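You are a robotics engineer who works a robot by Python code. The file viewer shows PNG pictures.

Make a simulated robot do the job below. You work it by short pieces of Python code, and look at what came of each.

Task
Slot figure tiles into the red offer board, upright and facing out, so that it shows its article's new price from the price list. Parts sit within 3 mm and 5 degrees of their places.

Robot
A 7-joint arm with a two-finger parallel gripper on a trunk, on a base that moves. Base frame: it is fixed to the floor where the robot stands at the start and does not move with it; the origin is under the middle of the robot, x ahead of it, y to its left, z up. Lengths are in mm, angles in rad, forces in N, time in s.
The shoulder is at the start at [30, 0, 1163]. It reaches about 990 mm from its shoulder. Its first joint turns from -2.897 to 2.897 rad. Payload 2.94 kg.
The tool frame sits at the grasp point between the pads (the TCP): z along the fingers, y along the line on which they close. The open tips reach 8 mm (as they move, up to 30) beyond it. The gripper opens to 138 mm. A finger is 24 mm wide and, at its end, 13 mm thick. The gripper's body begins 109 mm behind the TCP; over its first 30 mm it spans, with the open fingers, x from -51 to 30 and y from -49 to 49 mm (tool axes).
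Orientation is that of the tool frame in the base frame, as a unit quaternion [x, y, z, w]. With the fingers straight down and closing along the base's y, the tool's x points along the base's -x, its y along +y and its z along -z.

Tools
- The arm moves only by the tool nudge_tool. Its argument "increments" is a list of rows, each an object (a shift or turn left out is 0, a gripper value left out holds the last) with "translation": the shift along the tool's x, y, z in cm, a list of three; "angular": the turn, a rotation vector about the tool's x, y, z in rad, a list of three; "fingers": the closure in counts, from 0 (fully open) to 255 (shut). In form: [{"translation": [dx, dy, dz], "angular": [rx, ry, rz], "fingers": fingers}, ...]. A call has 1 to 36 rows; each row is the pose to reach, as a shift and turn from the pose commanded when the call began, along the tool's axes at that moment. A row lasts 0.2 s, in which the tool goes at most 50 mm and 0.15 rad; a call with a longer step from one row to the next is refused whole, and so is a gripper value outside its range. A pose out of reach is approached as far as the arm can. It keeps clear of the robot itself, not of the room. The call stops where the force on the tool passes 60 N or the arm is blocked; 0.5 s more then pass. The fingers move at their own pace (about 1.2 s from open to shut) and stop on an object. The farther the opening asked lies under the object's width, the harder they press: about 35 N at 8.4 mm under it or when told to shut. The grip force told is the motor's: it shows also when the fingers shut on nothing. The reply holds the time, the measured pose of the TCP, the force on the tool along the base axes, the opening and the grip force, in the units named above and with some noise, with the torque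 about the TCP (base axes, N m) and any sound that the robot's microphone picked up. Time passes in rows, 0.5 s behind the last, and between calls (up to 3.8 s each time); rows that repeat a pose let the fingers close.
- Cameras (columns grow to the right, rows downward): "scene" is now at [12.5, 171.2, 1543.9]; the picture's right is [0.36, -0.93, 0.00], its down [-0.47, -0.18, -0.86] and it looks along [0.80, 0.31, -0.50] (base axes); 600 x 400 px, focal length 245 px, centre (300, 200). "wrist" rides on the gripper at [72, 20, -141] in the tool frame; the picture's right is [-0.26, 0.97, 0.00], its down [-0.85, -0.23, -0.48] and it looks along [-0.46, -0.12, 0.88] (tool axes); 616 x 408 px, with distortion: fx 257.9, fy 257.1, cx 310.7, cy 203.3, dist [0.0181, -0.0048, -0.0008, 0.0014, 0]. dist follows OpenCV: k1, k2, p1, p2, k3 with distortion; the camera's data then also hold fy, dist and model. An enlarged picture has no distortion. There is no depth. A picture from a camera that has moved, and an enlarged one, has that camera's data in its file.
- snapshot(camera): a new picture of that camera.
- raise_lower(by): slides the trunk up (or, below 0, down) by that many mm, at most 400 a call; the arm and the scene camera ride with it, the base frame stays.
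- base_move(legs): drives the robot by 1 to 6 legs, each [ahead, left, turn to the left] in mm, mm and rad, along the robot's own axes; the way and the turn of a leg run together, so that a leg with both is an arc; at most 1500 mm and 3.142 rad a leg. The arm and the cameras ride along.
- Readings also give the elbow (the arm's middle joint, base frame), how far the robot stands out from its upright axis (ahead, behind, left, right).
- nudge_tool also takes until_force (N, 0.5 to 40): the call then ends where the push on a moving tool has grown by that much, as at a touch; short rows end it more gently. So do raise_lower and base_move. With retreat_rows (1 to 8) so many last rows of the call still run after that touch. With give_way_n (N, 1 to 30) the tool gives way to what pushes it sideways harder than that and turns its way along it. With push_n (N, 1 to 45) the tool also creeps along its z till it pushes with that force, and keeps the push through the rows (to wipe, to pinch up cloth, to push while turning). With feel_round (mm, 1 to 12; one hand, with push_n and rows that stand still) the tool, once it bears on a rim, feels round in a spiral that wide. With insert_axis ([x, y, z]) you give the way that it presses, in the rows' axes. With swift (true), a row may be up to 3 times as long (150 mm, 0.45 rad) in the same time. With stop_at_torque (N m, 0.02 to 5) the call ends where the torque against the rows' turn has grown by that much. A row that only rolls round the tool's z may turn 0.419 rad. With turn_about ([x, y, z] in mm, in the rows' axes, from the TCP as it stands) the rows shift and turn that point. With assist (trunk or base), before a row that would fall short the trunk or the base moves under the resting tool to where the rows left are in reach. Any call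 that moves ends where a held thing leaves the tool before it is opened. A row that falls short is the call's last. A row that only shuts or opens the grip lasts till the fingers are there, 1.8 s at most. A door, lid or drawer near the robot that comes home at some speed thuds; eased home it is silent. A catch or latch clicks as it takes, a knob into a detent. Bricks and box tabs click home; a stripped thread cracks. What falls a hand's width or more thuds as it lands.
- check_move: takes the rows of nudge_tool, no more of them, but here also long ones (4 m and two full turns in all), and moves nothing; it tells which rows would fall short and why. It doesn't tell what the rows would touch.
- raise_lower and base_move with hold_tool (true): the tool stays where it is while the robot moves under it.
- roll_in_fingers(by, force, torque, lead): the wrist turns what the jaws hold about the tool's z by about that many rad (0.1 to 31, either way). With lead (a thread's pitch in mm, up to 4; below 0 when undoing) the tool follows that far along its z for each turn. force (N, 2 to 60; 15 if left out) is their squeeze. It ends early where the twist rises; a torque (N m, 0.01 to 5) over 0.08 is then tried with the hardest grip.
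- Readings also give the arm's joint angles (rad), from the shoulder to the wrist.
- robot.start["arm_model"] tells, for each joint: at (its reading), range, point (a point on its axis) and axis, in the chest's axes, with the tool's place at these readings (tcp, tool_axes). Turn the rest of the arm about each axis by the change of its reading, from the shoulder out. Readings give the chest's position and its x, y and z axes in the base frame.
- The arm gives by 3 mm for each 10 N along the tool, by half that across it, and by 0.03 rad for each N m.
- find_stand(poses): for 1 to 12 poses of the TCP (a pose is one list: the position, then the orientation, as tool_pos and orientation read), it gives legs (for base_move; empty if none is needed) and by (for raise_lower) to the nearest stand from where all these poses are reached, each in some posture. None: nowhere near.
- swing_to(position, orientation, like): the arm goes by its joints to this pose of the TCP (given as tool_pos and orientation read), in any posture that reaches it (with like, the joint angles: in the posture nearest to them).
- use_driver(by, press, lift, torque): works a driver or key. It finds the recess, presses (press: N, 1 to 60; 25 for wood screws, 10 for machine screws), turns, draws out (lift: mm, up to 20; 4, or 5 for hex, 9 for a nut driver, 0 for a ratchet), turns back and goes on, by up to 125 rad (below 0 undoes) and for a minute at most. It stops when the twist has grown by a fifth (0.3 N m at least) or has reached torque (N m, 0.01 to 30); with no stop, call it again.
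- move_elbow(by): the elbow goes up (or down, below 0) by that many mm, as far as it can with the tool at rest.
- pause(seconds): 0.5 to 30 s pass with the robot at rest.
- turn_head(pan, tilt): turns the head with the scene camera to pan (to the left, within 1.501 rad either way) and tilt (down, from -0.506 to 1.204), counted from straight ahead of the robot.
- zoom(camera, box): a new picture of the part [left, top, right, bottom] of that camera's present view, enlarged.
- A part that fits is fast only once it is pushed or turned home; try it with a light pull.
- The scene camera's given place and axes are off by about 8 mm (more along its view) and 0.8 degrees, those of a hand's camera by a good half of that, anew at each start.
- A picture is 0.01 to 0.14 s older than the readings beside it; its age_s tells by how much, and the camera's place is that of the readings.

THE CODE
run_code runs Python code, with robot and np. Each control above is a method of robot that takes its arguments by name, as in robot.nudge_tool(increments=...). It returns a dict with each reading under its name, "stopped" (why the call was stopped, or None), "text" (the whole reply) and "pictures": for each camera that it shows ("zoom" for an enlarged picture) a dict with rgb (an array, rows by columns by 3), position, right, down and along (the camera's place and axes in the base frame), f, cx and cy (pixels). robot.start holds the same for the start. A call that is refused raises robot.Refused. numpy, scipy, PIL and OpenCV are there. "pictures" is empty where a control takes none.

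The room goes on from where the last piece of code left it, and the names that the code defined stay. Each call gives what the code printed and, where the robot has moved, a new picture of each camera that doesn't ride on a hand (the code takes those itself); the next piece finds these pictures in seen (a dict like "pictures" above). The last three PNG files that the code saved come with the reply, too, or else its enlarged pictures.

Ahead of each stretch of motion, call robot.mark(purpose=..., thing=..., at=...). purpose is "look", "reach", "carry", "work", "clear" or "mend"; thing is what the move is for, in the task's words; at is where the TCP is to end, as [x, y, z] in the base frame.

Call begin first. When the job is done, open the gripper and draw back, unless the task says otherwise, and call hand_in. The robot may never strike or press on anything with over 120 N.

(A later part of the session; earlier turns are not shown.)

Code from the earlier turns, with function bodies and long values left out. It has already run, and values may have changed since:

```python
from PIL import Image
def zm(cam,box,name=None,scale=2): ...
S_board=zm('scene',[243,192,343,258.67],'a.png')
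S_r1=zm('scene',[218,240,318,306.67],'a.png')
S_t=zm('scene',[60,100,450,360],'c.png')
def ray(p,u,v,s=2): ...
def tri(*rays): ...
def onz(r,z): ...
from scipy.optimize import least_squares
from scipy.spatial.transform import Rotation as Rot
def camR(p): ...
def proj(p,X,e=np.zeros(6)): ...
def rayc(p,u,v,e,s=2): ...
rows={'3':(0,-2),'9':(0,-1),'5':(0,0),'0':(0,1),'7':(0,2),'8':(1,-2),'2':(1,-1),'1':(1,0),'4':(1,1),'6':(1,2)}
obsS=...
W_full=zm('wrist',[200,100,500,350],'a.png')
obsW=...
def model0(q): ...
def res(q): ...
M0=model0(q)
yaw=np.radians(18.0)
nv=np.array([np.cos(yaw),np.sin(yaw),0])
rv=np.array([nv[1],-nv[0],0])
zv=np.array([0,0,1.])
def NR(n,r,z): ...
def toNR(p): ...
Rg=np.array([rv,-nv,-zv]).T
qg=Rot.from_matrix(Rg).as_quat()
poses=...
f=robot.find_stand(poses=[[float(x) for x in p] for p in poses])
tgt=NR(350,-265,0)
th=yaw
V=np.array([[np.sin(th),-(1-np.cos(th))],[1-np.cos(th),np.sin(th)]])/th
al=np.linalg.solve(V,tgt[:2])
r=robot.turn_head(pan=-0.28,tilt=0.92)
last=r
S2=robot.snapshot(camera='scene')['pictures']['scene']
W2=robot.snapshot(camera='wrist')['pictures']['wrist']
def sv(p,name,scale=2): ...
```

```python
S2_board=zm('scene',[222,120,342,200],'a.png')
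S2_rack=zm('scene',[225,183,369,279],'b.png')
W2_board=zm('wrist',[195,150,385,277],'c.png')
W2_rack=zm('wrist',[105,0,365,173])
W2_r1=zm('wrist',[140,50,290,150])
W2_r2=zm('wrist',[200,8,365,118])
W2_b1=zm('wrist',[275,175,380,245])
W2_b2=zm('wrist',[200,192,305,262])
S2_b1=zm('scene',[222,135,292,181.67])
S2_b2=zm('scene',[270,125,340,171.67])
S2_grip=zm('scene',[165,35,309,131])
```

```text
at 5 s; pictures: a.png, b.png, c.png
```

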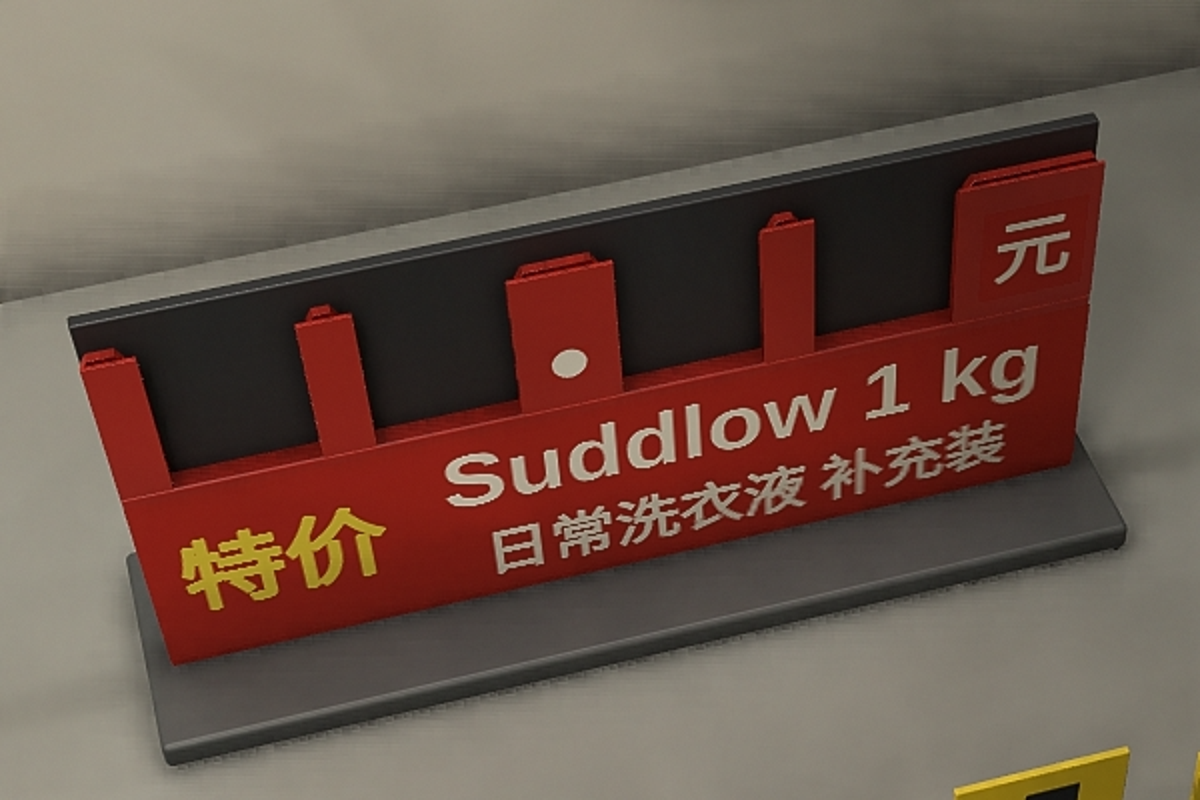

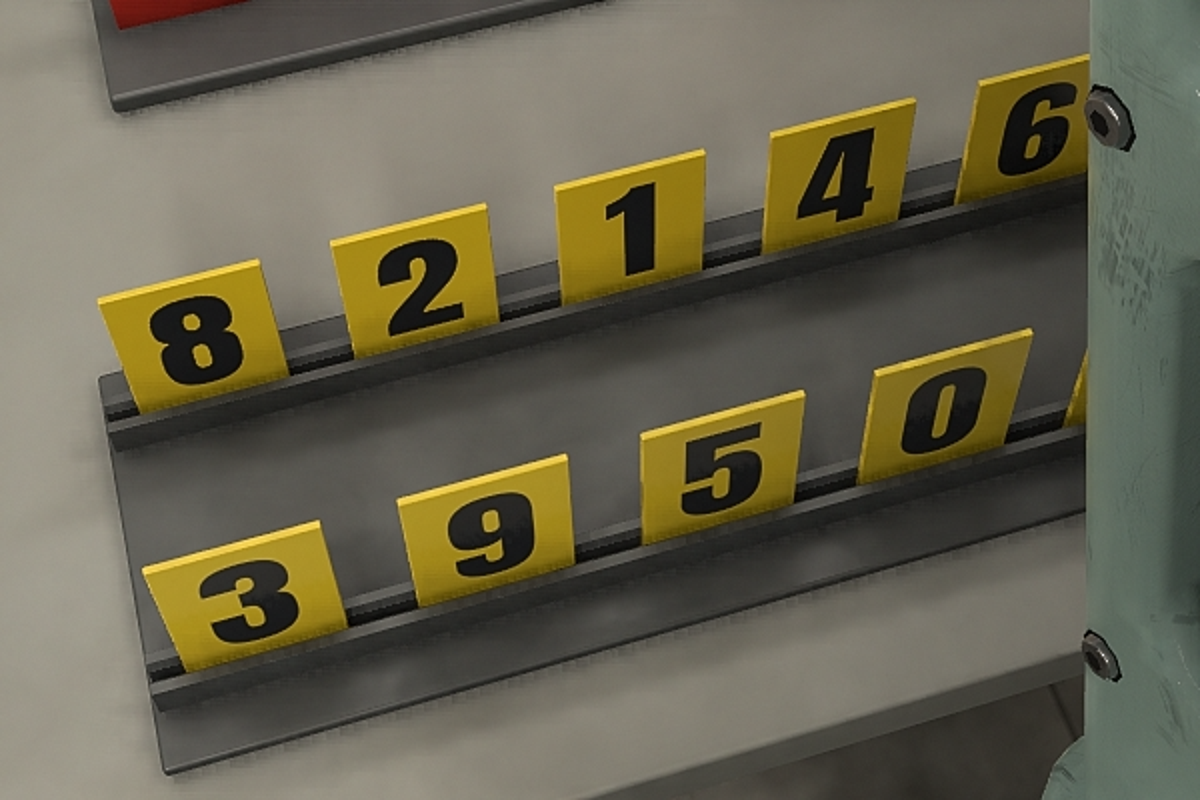

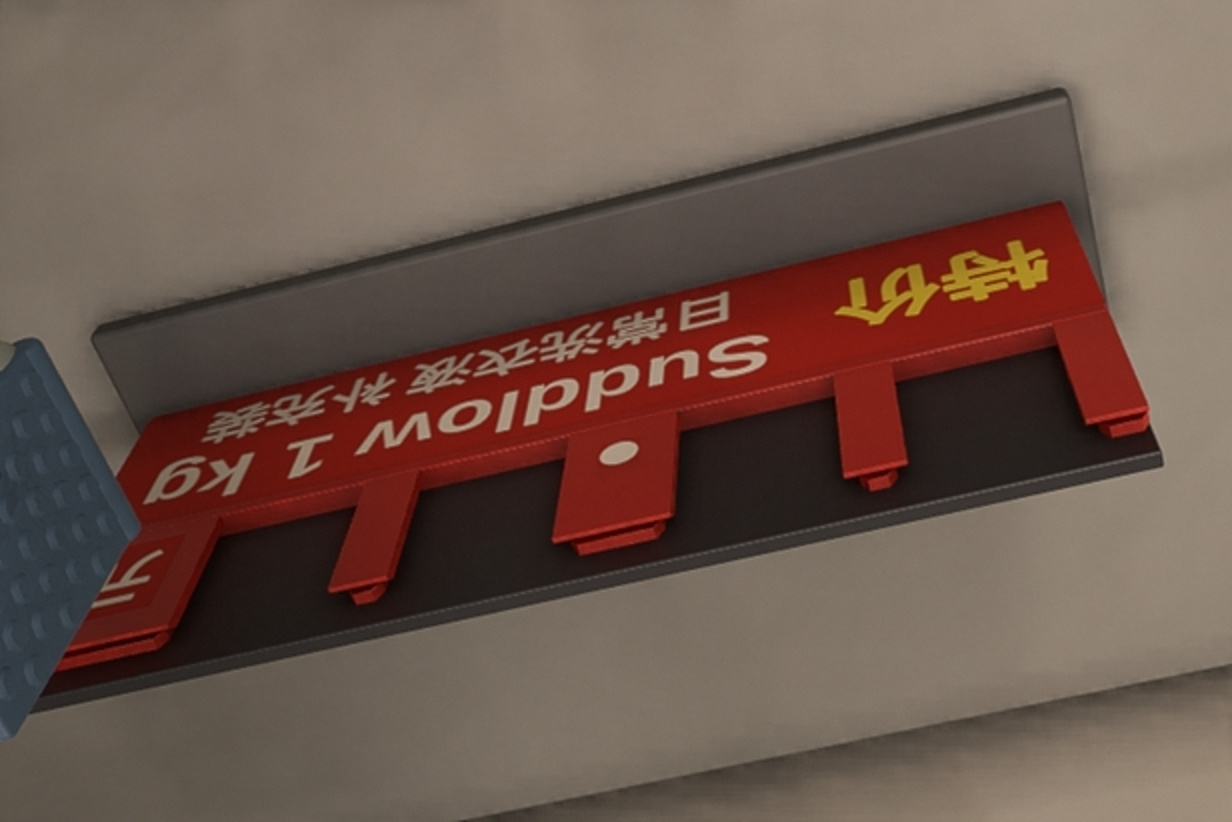

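```python
sv(W2_b1,'a.png');sv(S2_b1,'b.png');sv(W2_rack,'c.png')
```

```text
at 5 s; pictures: a.png, b.png, c.png
```

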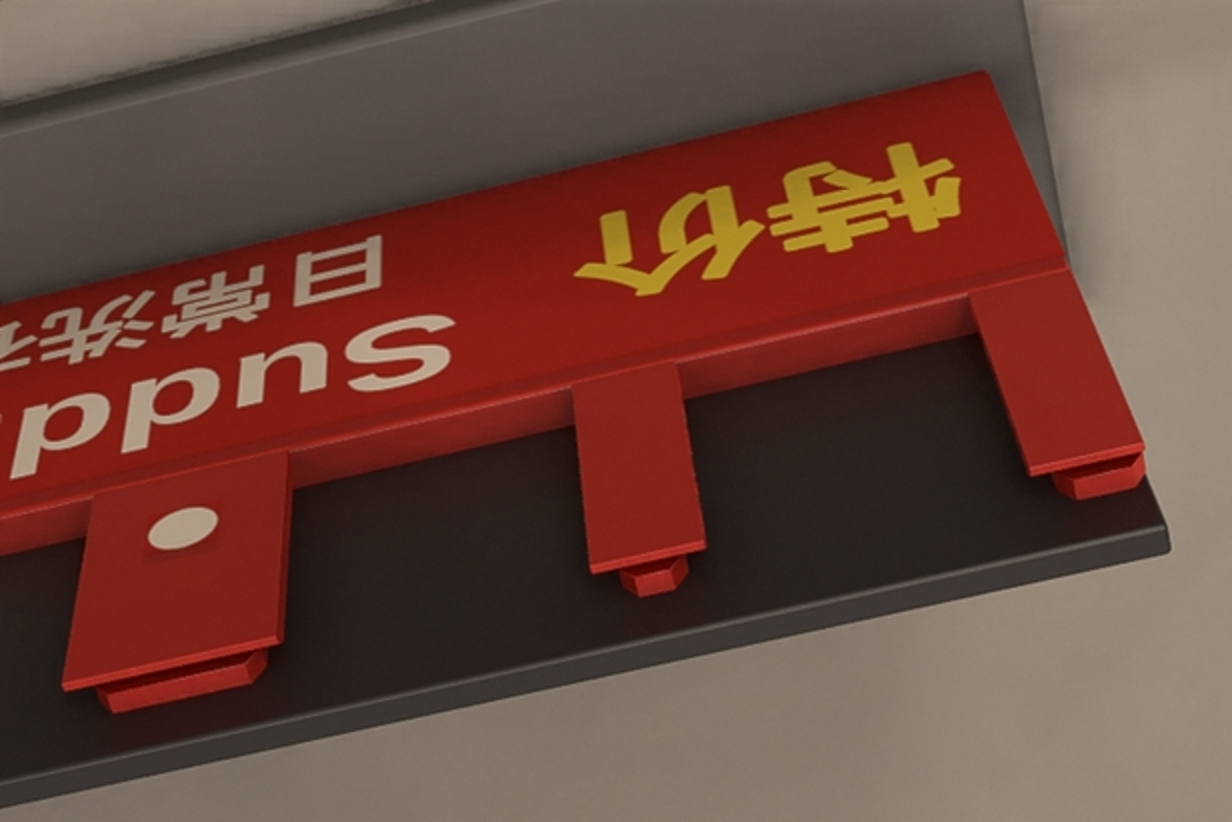

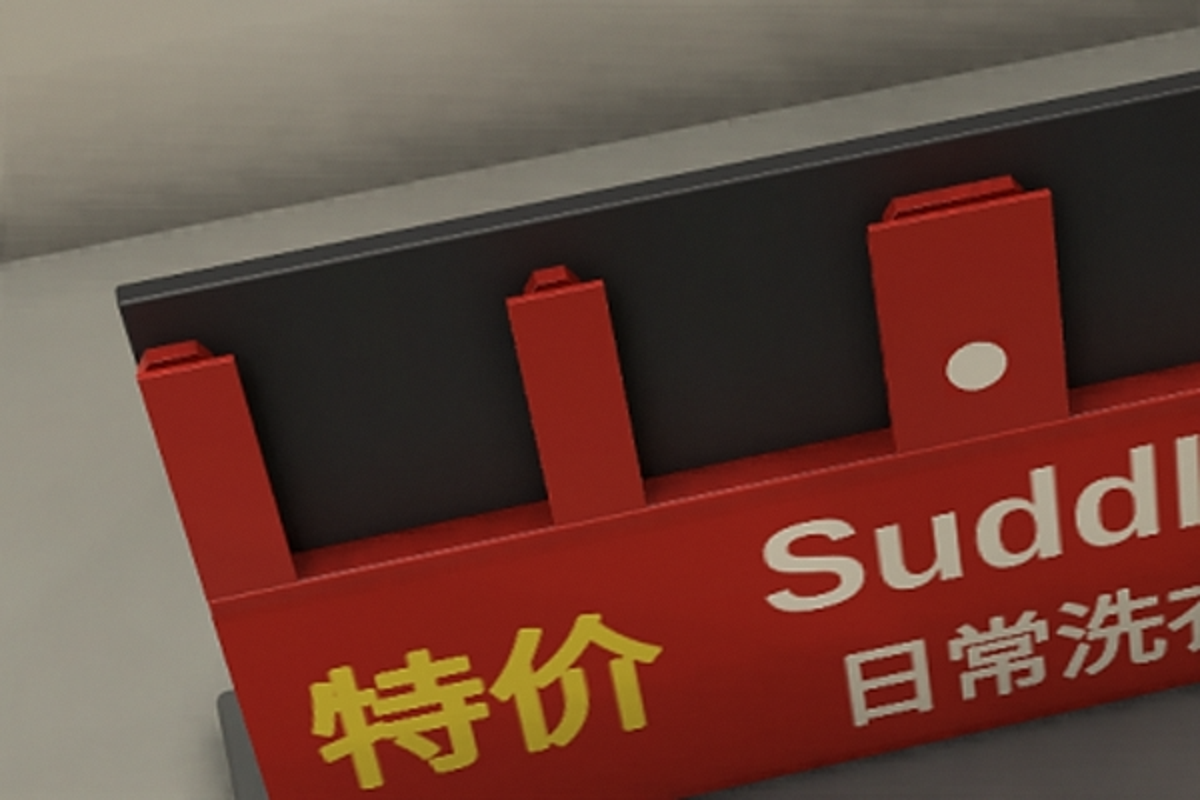

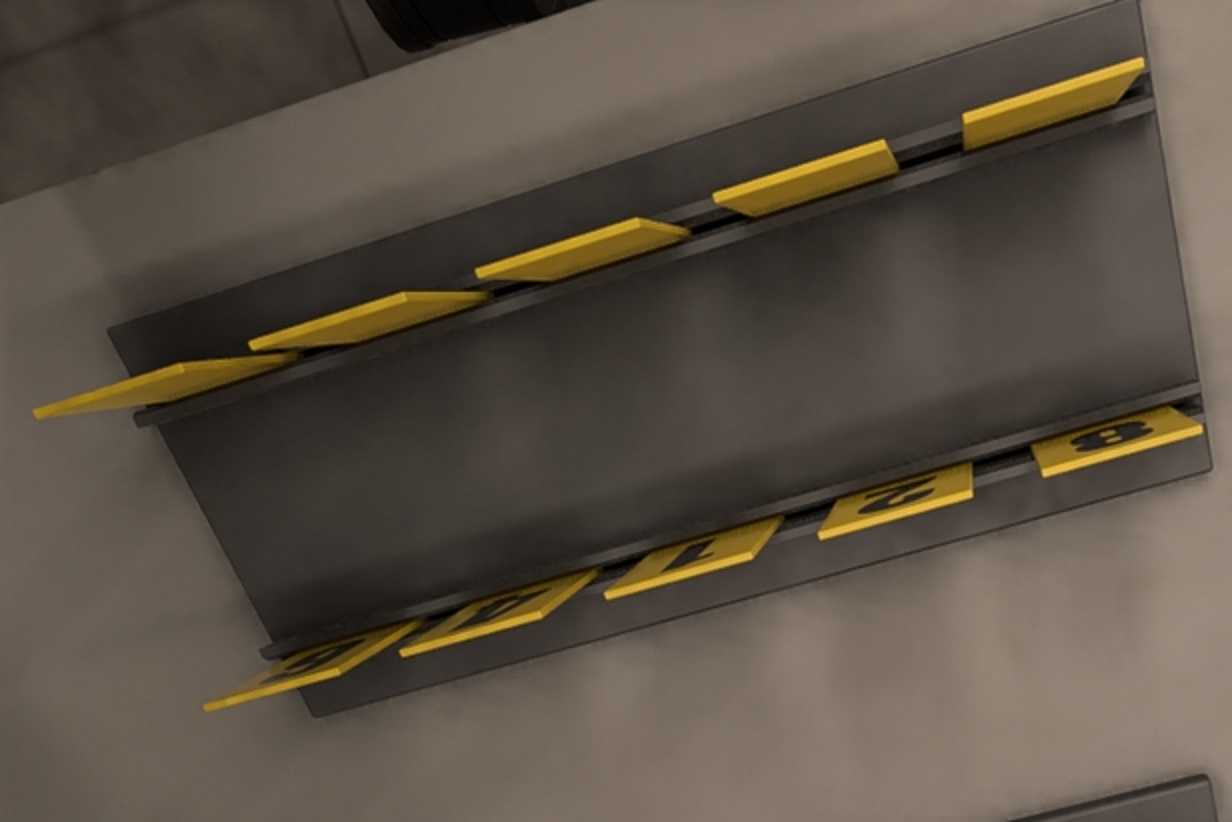

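```python
OBS=[]  # name, picture, u, v (2x pixels), cam, view id
for k,p,u,v in obsS[:-3]:
    if k not in('Btl','Btr'):OBS.append((k,p,u,v,'S','S0'))
for k,p,u,v in obsW:OBS.append((k,p,u,v,'W','W0'))
def add(p,cam,vid,d):
    for k,(u,v) in d.items():OBS.append((k,p,u,v,cam,vid))
# T0..T9: rail top front corners left->right ; F1..F8 rail feet ; Kl/Kr back plate top front corners; Hl/Hr top rear corners
add(S_board,'S','S0',dict(T0=(104,217),T1=(153,217),T2=(292,219),T3=(343,219),T4=(483,221),T5=(582,222),T6=(724,224),T7=(775,224),T8=(918,225),T9=(1066,227),F1=(169,350),F2=(304,351),F3=(355,352),F4=(490,354),F5=(588,355),F6=(725,357),F7=(777,358),F8=(915,360),Kl=(105,182),Kr=(1066,191),dot=(537,313)))
add(S2_board,'S','S2',dict(T0=(80,368),T1=(136,358),T2=(295,326),T3=(351,315),T4=(506,283),T5=(612,262),T6=(759,232),T7=(814,221),T8=(955,192),T9=(1105,162),F1=(174,488),F2=(323,456),F3=(377,445),F4=(522,414),F5=(624,393),F6=(763,363),F7=(815,352),F8=(950,324),Kl=(68,328),Kr=(1099,122),Hl=(68,318),Hr=(1095,113),dot=(569,363.5),Bbl=(173,665),Bbr=(1072,463),Bml=(121,502),Bmr=(1089,297)))
add(W2_board,'W','W2',dict(T0=(1148,406),T1=(1085,422),T2=(906,461),T3=(842,475),T4=(674,513),T5=(553,540),T6=(392,575),T7=(329,589),T8=(174,624),F1=(1053,323),F2=(891,362),F3=(833,375),F4=(678,413),F5=(569,438),F6=(420,472),F7=(364,485),F8=(223,518),Kl=(1161,449),Hl=(1164,464),dot=(617.5,453),Bbl=(1062,200),Bml=(1106,304)))
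add(S2_rack,'S','S2',{'8L':(98,305),'8R':(260,266),'2L':(331,247),'2R':(487,209),'1L':(555,192),'1R':(705,155),'4L':(770,138),'4R':(916,103),'6L':(980,86),'3L':(143,575),'3R':(319,528),'9L':(398,506),'9R':(568,461),'5L':(641,440),'5R':(805,397),'0L':(875,377),'0R':(1033,335)})
add(W2_rack,'W','W2',{'3L':(1142,57),'3R':(962,113),'9L':(884,139),'9R':(713,193),'5L':(639,217),'5R':(476,268),'0L':(405,291),'0R':(249,340),'7L':(181,363),'7R':(33,410),'8L':(1202,425),'8R':(1043,470),'2L':(972,489),'2R':(818,532),'1L':(752,550),'1R':(604,592),'4L':(541,609),'4R':(399,650),'6L':(339,667),'6R':(203,705)})
par=dict(rn=668,rr=-255,ryaw=0,zt=900,tw=58,pitch=84,gap=109,tt=3,th=85,bn=984,br=-256,byaw=0,bz=814,bw=358,h1=87,h2=147,h3=160,dT=0,dF=1,dK=8,dH=14,dotr=-20,dotz=104,win=51,s1=-135.5,s2=-64,s3=25,s4=97)
prior={'tt':(3,.5),'th':(85,10)}
for k in rows:
    par['dn'+k]=0;par['dr'+k]=0;prior['dn'+k]=(0,.7);prior['dr'+k]=(0,.7)
for c,sg in (('S',[5,5,8,.009,.009,.009]),('W',[3,3,4,.005,.005,.005])):
    for i in range(6):par[f'e{c}{i}']=0;prior[f'e{c}{i}']=(0,sg[i])
def bframe(P):
    a=yaw+P['byaw'];n=np.array([np.cos(a),np.sin(a),0]);r=np.array([n[1],-n[0],0]);o=NR(P['bn'],P['br'],P['bz'])
    return lambda dn,dr,dz:o+n*dn+r*dr+zv*dz
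def model(P):
    M={}
    a=yaw+P['ryaw'];n=np.array([np.cos(a),np.sin(a),0]);r=np.array([n[1],-n[0],0])
    for k,(i,j) in rows.items():
        c=NR(P['rn'],P['rr'],P['zt'])+n*(P['gap']*i+P['dn'+k])+r*(P['pitch']*j+P['dr'+k])
        M[k+'L']=c-r*P['tw']/2;M[k+'R']=c+r*P['tw']/2;M[k]=c+n*P['tt']/2
        M[k+'Lb']=M[k+'L']+n*P['tt'];M[k+'Rb']=M[k+'R']+n*P['tt']
    B=bframe(P);w=P['bw']/2
    for s_,nm in((-1,'l'),(1,'r')):
        M['Bb'+nm]=B(0,s_*w,0);M['Bm'+nm]=B(0,s_*w,P['h1']);M['K'+nm]=B(P['dK'],s_*w,P['h3']);M['H'+nm]=B(P['dH'],s_*w,P['h3'])
    xs=[-w]+[P[f's{i}']+s_*P['win']/2 for i in(1,2,3,4) for s_ in(-1,1)]+[w]
    for i,x in enumerate(xs):
        M[f'T{i}']=B(P['dT'],x,P['h2']);M[f'F{i}']=B(P['dF'],x,P['h1'])
    M['dot']=B(P['dF'],P['dotr'],P['dotz'])
    return M
def eget(P,c,vid=None):
    e=np.array([P[f'e{c}{i}'] for i in range(6)])
    if vid and f'v{vid}_0' in P:e=e+np.array([P[f'v{vid}_{i}'] for i in range(6)])
    return e
EXTRA=[]
def solve(show=True):
    global par,M,sd
    for o in OBS:
        vid=o[5]
        if f'v{vid}_0' not in par:
            sg=[1.0]*3+[.002]*3 if vid in('S0','W0') else [.4]*3+[.001]*3
            for i in range(6):par[f'v{vid}_{i}']=0;prior[f'v{vid}_{i}']=(0,sg[i])
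    keys=list(par);groups={}
    for o in OBS:groups.setdefault(id(o[1]),[]).append(o)
    def rs(x,detail=False):
        P=dict(zip(keys,x));M=model(P);R=[];D=[]
        for g in groups.values():
            p=g[0][1];d=proj(p,np.array([M[o[0]] for o in g]),eget(P,g[0][4],g[0][5]))-np.array([[o[2]/2,o[3]/2] for o in g])
            R.append(d.ravel()/0.6)
            if detail:D+=[(o[5],o[0],dd) for o,dd in zip(g,d)]
        for fn in EXTRA:R.append(fn(P,M))
        R.append(np.array([(P[k]-m)/s_ for k,(m,s_) in prior.items()]))
        return D if detail else np.concatenate(R)
    s=least_squares(rs,np.array([par[k] for k in keys],float),x_scale='jac',loss='soft_l1',f_scale=2)
    par=dict(zip(keys,s.x));sd=dict(zip(keys,np.sqrt(np.diag(np.linalg.pinv(s.jac.T@s.jac)))));M=model(par)
    if show:
        D=rs(s.x,True);print('rms',np.sqrt(np.mean([d[2]**2 for d in D])),[(a,b,np.round(c,1)) for a,b,c in D if np.abs(c).max()>1.5])
        print(', '.join(f"{k}={(np.degrees(par[k]) if 'yaw' in k or (k[0]=='e' and k[-1] in '345') else par[k]):.2f}±{(np.degrees(sd[k]) if 'yaw' in k or (k[0]=='e' and k[-1] in '345') else sd[k]):.2f}" for k in keys if k[0]!='v'))
solve()
for k in '1690':print(k,toNR(M[k]))
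```

```text
rms 0.42385694526821877 [('W2', 'T8', array([-1.8,  1.1])), ('W2', 'Bml', array([0.5, 1.7]))]
rn=673.73±2.44, rr=-255.24±2.35, ryaw=-0.28±0.16, zt=899.06±2.69, tw=58.49±0.19, pitch=84.51±0.28, gap=109.53±0.56, tt=3.00±0.50, th=85.00±10.00, bn=987.07±3.10, br=-253.49±2.68, byaw=-0.20±0.15, bz=817.31±2.96, bw=357.82±1.07, h1=85.96±0.46, h2=145.22±0.67, h3=156.81±0.79, dT=1.65±0.46, dF=1.35±0.31, dK=8.91±0.65, dH=14.16±0.64, dotr=-17.79±0.32, dotz=104.65±0.62, win=52.18±0.21, s1=-134.45±0.42, s2=-62.87±0.24, s3=26.58±0.20, s4=98.20±0.36, dn3=-0.18±0.40, dr3=0.06±0.41, dn9=-0.08±0.36, dr9=0.01±0.31, dn5=0.02±0.34, dr5=-0.02±0.27, dn0=0.06±0.36, dr0=0.05±0.32, dn7=0.19±0.41, dr7=0.08±0.42, dn8=-0.02±0.42, dr8=0.01±0.42, dn2=-0.09±0.37, dr2=-0.01±0.32, dn1=-0.08±0.36, dr1=-0.06±0.28, dn4=0.04±0.39, dr4=-0.19±0.36, dn6=0.14±0.42, dr6=0.07±0.42, eS0=-4.59±2.28, eS1=0.72±2.40, eS2=3.38±2.66, eS3=0.67±0.12, eS4=0.24±0.12, eS5=1.23±0.12, eW0=0.63±2.25, eW1=2.55±2.49, eW2=0.68±2.55, eW3=-0.04±0.12, eW4=0.30±0.11, eW5=0.13±0.13
1 [ 784.68 -254.76  899.06]
6 [784.07 -85.6  899.06]
9 [ 675.57 -339.73  899.06]
0 [ 674.87 -170.68  899.06]
at 5 s; pictures: none, as the robot has not moved
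```

```python
for i in range(3):
    s_=robot.snapshot(camera='wrist');print(s_.keys(),s_['text'],s_['pictures']['wrist']['position'],list(s_['pictures']['wrist']['along']))
def pose(r):return np.array(r['tool_pos'],float),Rot.from_quat(r['orientation']).as_matrix()
def Rtool(dy=0):
    a=yaw+dy;n=np.array([np.cos(a),np.sin(a),0]);r=np.array([n[1],-n[0],0]);return np.array([r,-n,-zv]).T
def mkrows(p0,R0,ps,Rs,fs=None):
    out=[]
    for i,(p,R) in enumerate(zip(ps,Rs)):
        d=dict(translation=[float(x) for x in R0.T@(p-p0)/10],angular=[float(x) for x in Rot.from_matrix(R0.T@R).as_rotvec()])
        if fs is not None and fs[i] is not None:d['fingers']=int(round(fs[i]))
        out.append(d)
    return out
def ease(n):
    t=np.arange(1,n+1)/n;return 0.35*t+0.65*(1-np.cos(np.pi*t))/2
def slerp(R0,R1,s):
    v=Rot.from_matrix(R0.T@R1).as_rotvec();return [R0@Rot.from_rotvec(v*x).as_matrix() for x in s]
p0,R0=pose(last)
p1=M['1']+[0,0,85];R1=Rtool(par['ryaw'])
s=ease(15)
rw=mkrows(p0,R0,[p0+(p1-p0)*x for x in s],slerp(R0,R1,s),np.minimum(1,np.arange(1,16)/12)*195)
print(robot.check_move(increments=rw)['text'])
print(rw[-1])
# rack base plate height
eS=eget(par,'S','S2');eW=eget(par,'W','W2')
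print(toNR(tri(rayc(S2_rack,98,377,eS),rayc(W2_rack,1211,468,eW))[0]))
x=tri(rayc(S2_rack,165,769,eS),rayc(S_r1,98,681,eget(par,'S','S0')),rayc(W2_rack,1138,0,eW));print(toNR(x[0]),x[1])
x=tri(rayc(S_t,1133,668,eget(par,'S','S0')),rayc(W_full,391,305,eget(par,'W','W0')));print(toNR(x[0]),x[1])
sv(S2_grip,'a.png')
```

```text
dict_keys(['stopped', 'text', 'taken', 'pictures']) taken [ 567.9  586.2 1372.7] [np.float64(0.4754), np.float64(0.0253), np.float64(-0.8795)]
dict_keys(['stopped', 'text', 'taken', 'pictures']) taken [ 567.9  586.2 1372.7] [np.float64(0.4754), np.float64(0.0253), np.float64(-0.8795)]
dict_keys(['stopped', 'text', 'taken', 'pictures']) taken [ 567.9  586.2 1372.7] [np.float64(0.4754), np.float64(0.0253), np.float64(-0.8795)]
every row is in reach
{'translation': [0.8656694276789819, -10.976726666157862, 24.793669313329236], 'angular': [0.0, 0.0, -1.5605734001365], 'fingers': 195}
[ 813.59 -467.32  810.37]
[ 647.88 -468.45  808.28] [0.8170592983824639, 0.44917277730270416, 0.42279858257091363]
[592.36 220.35 803.99] [0.3371107453417187, 0.33711074534175894]
at 5 s; pictures: scene, a.png
```

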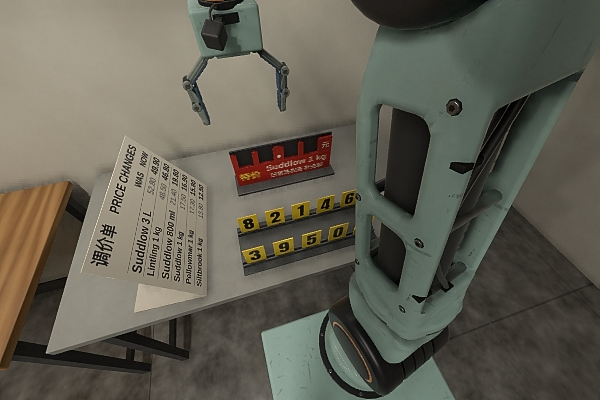

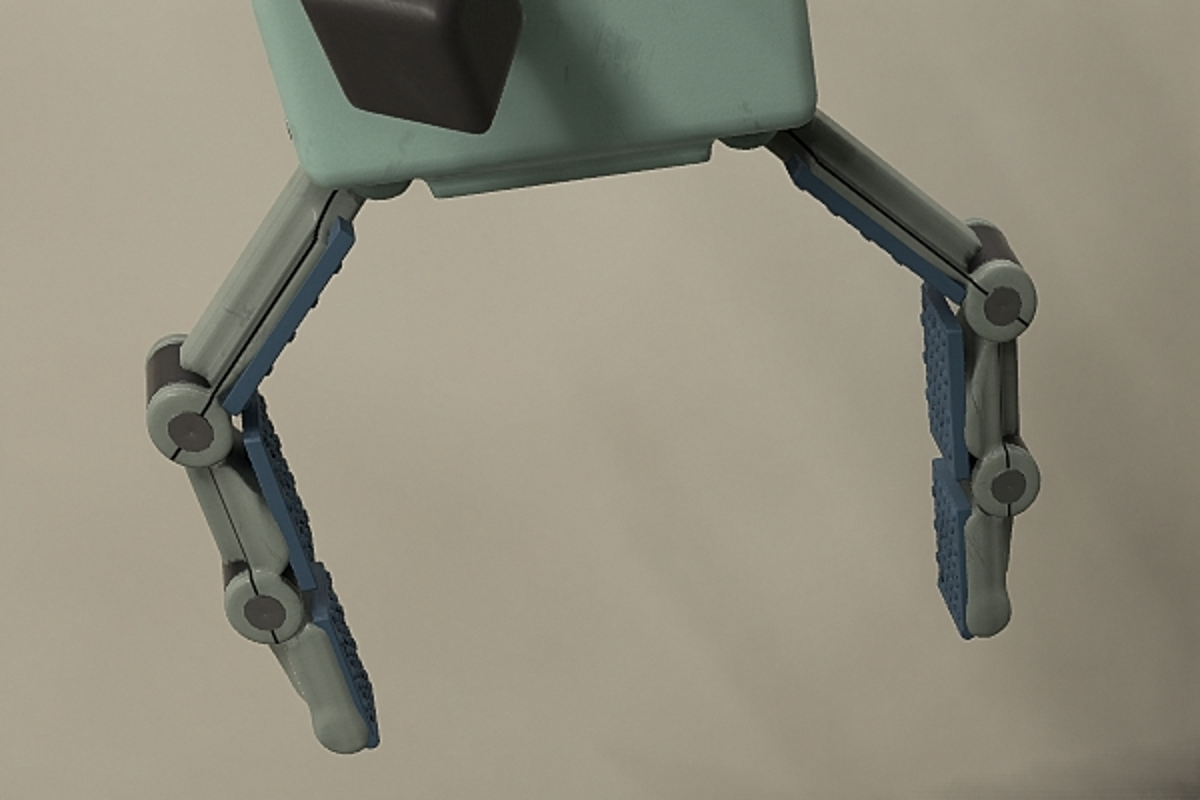

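```python
W2_fR=zm('wrist',[410,125,610,258]);W2_fL=zm('wrist',[50,195,250,335])
TP={'2':pose(last)}
robot.mark(purpose='reach',thing='figure tile 1',at=[float(x) for x in M['1']+[0,0,14]])
r=robot.nudge_tool(increments=rw);last=r
print(r['text']);print(toNR(r['tool_pos']),toNR(p1),r['pictures'].keys())
cmd=(p1.copy(),R1.copy());TP['3']=pose(r)
W3=robot.snapshot(camera='wrist')['pictures']['wrist'];sv(W3,'a.png')
```

```text
time: 8.4
tool_pos: [666.9, 484.5, 983.9]
orientation: [0.809, -0.588, -0.001, 0.001]
wrist_force: [0.0, -0.2, 0.3]
ft_torque: [-0.01, 0.02, 0.0]
opening: 32.7
grip_force: 0.1
joint angles: [0.091, 0.333, 0.061, 2.068, -0.028, 0.745, -1.58]
elbow: [419.4, 407.7, 1494.4]
joints allow a turn about the tool's z of: [5.585, -2.269]
trunk travel left (down, up): [-383.0, 70.0]
robot x, y, heading: [245.7, 359.9, 0.316]
stands out: [488.0, 283.0, 283.0, 283.0]
chest position: [245.9, 361.5, 1163.4]
chest axes: [[0.9504, 0.3111, 0.0], [-0.3111, 0.9504, 0.0001], [0.0, -0.0001, 1.0]]
head pan, tilt: [-0.279, 0.922]
[ 783.98 -254.7   983.9 ] [ 784.68 -254.76  984.06] dict_keys([])
at 8 s; pictures: scene, a.png
```

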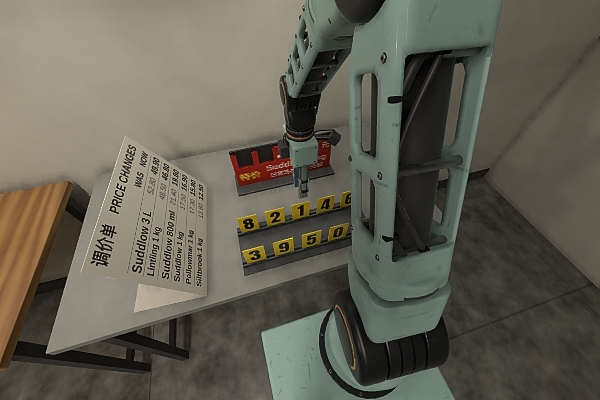

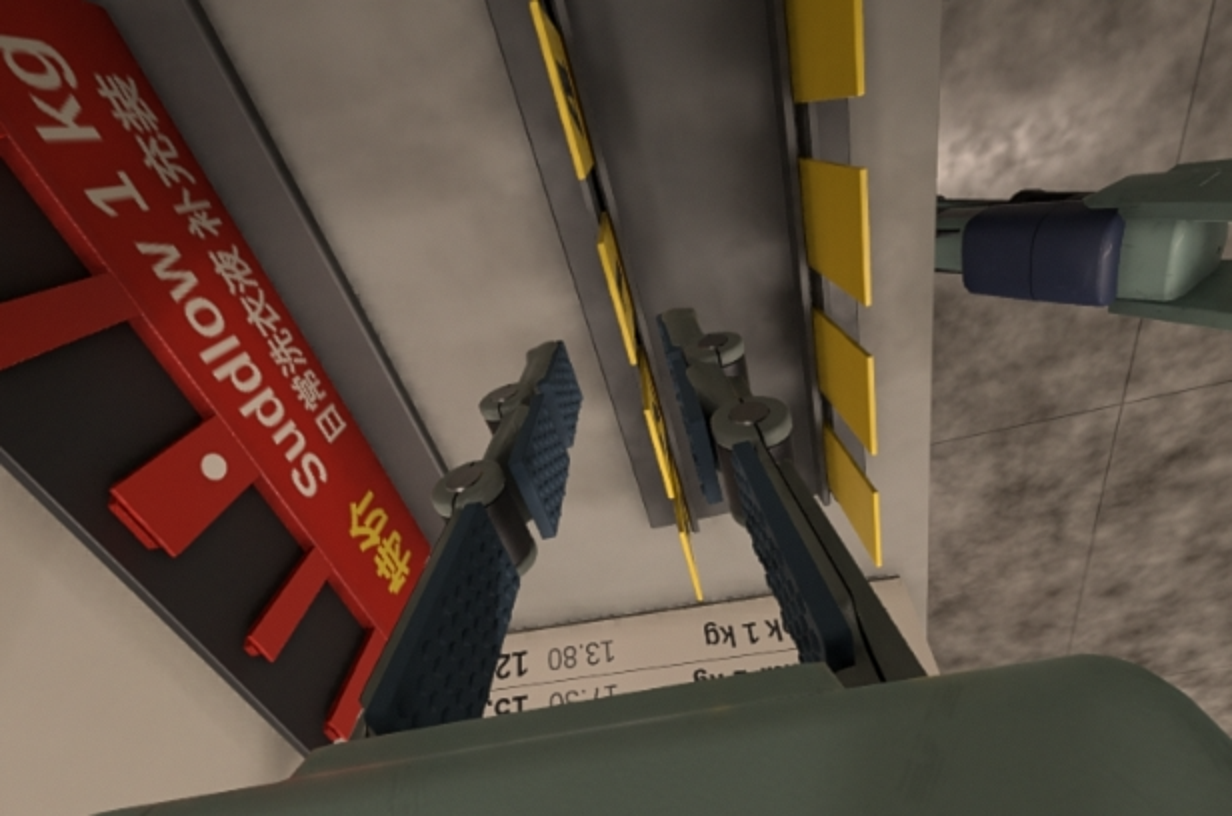

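```python
W3_a=zm('wrist',[205,145,455,311],'a.png')
W3_b=zm('wrist',[230,30,470,190],'b.png')
W3_c=zm('wrist',[20,195,250,380],'c.png')
S3_g=zm('scene',[255,160,355,226.67])
W3_d=zm('wrist',[240,145,400,251])
```

```text
at 8 s; pictures: a.png, b.png, c.png
```

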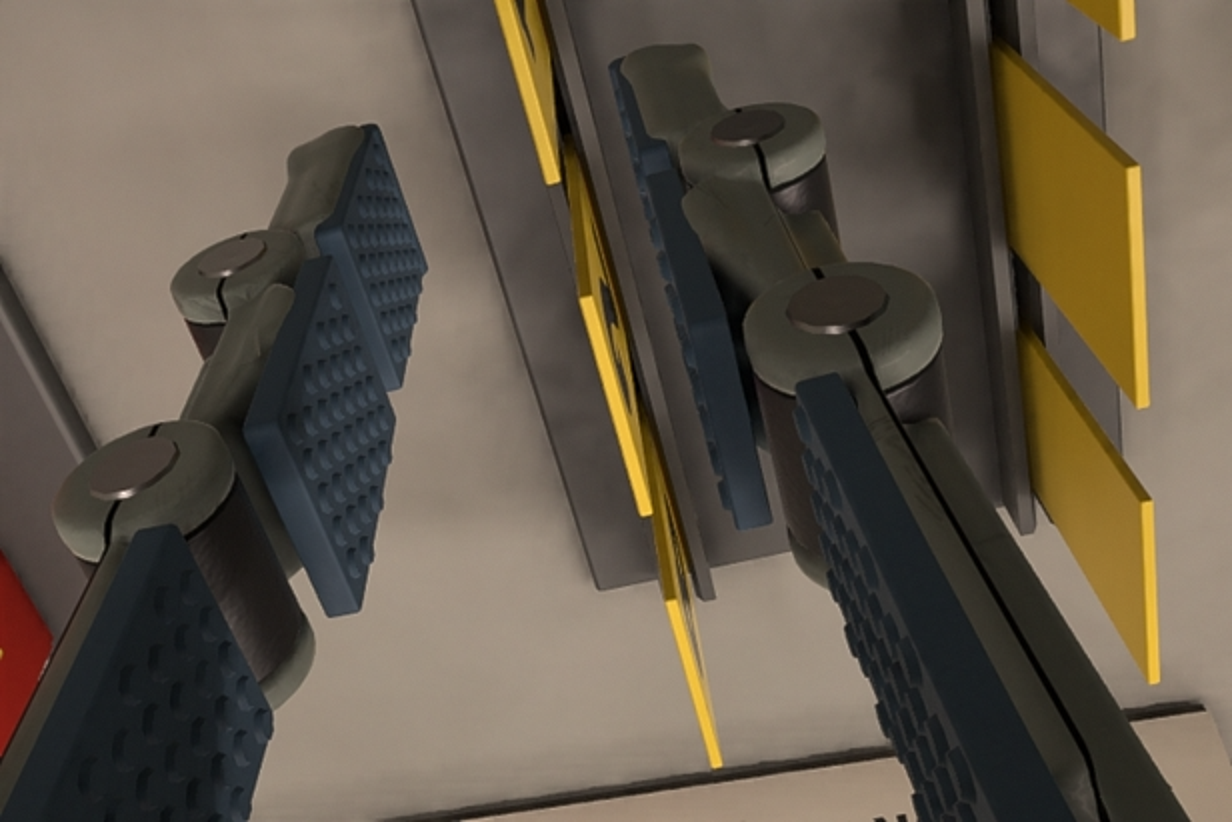

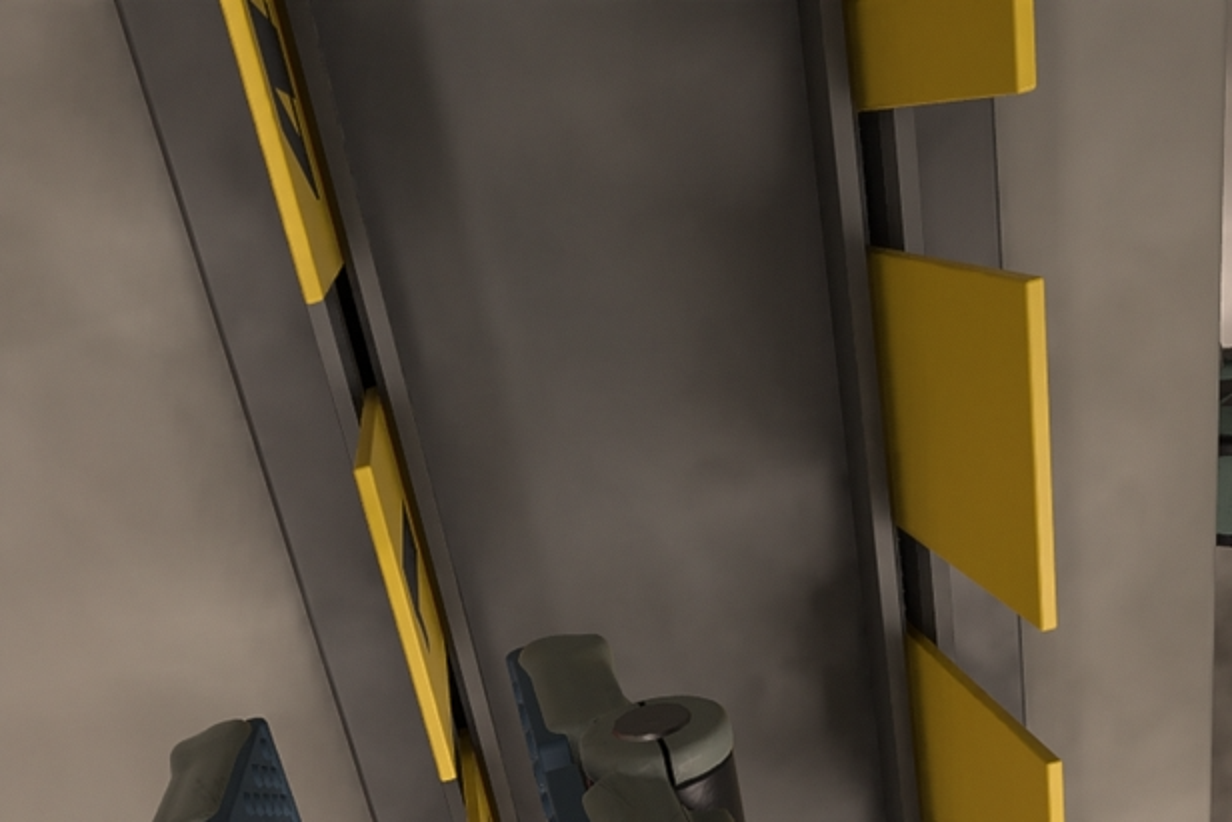

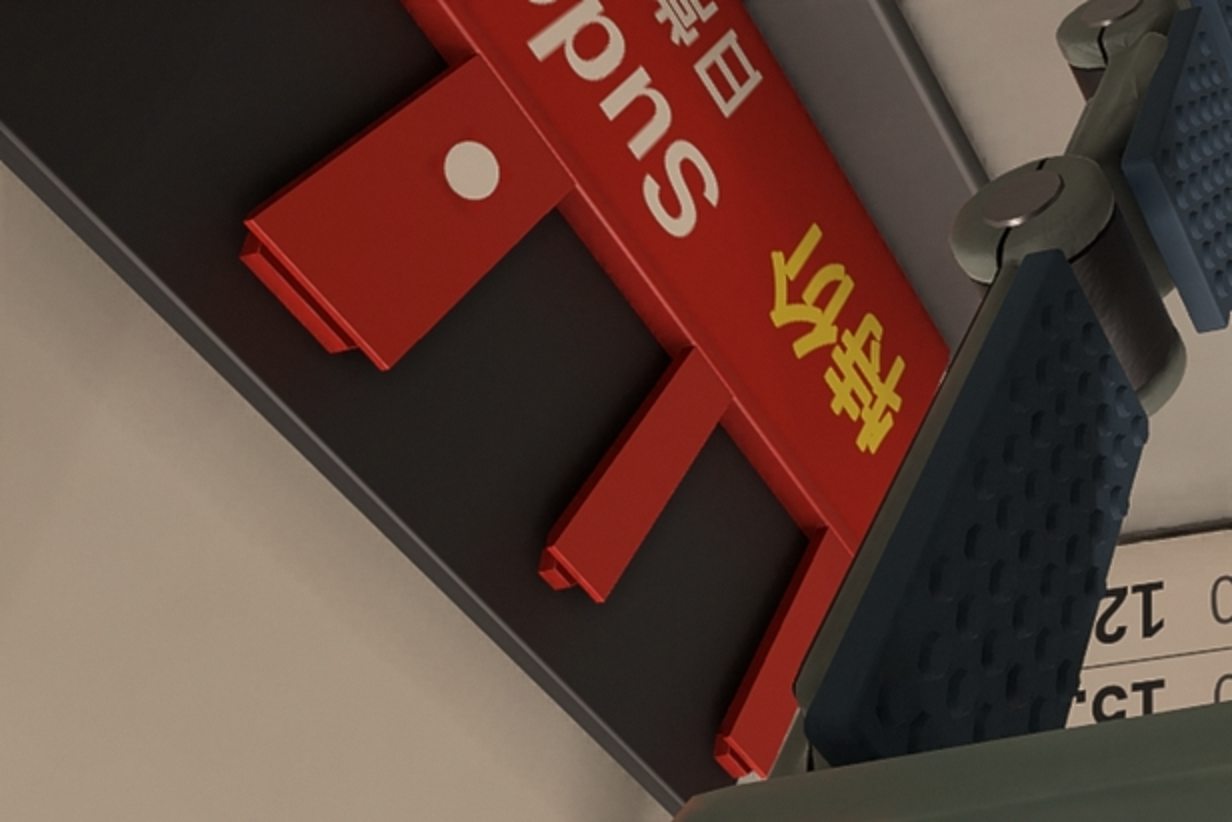

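```python
sv(S3_g,'a.png');sv(W2_fR,'b.png');sv(W2_fL,'c.png')
```

```text
at 8 s; pictures: a.png, b.png, c.png
```

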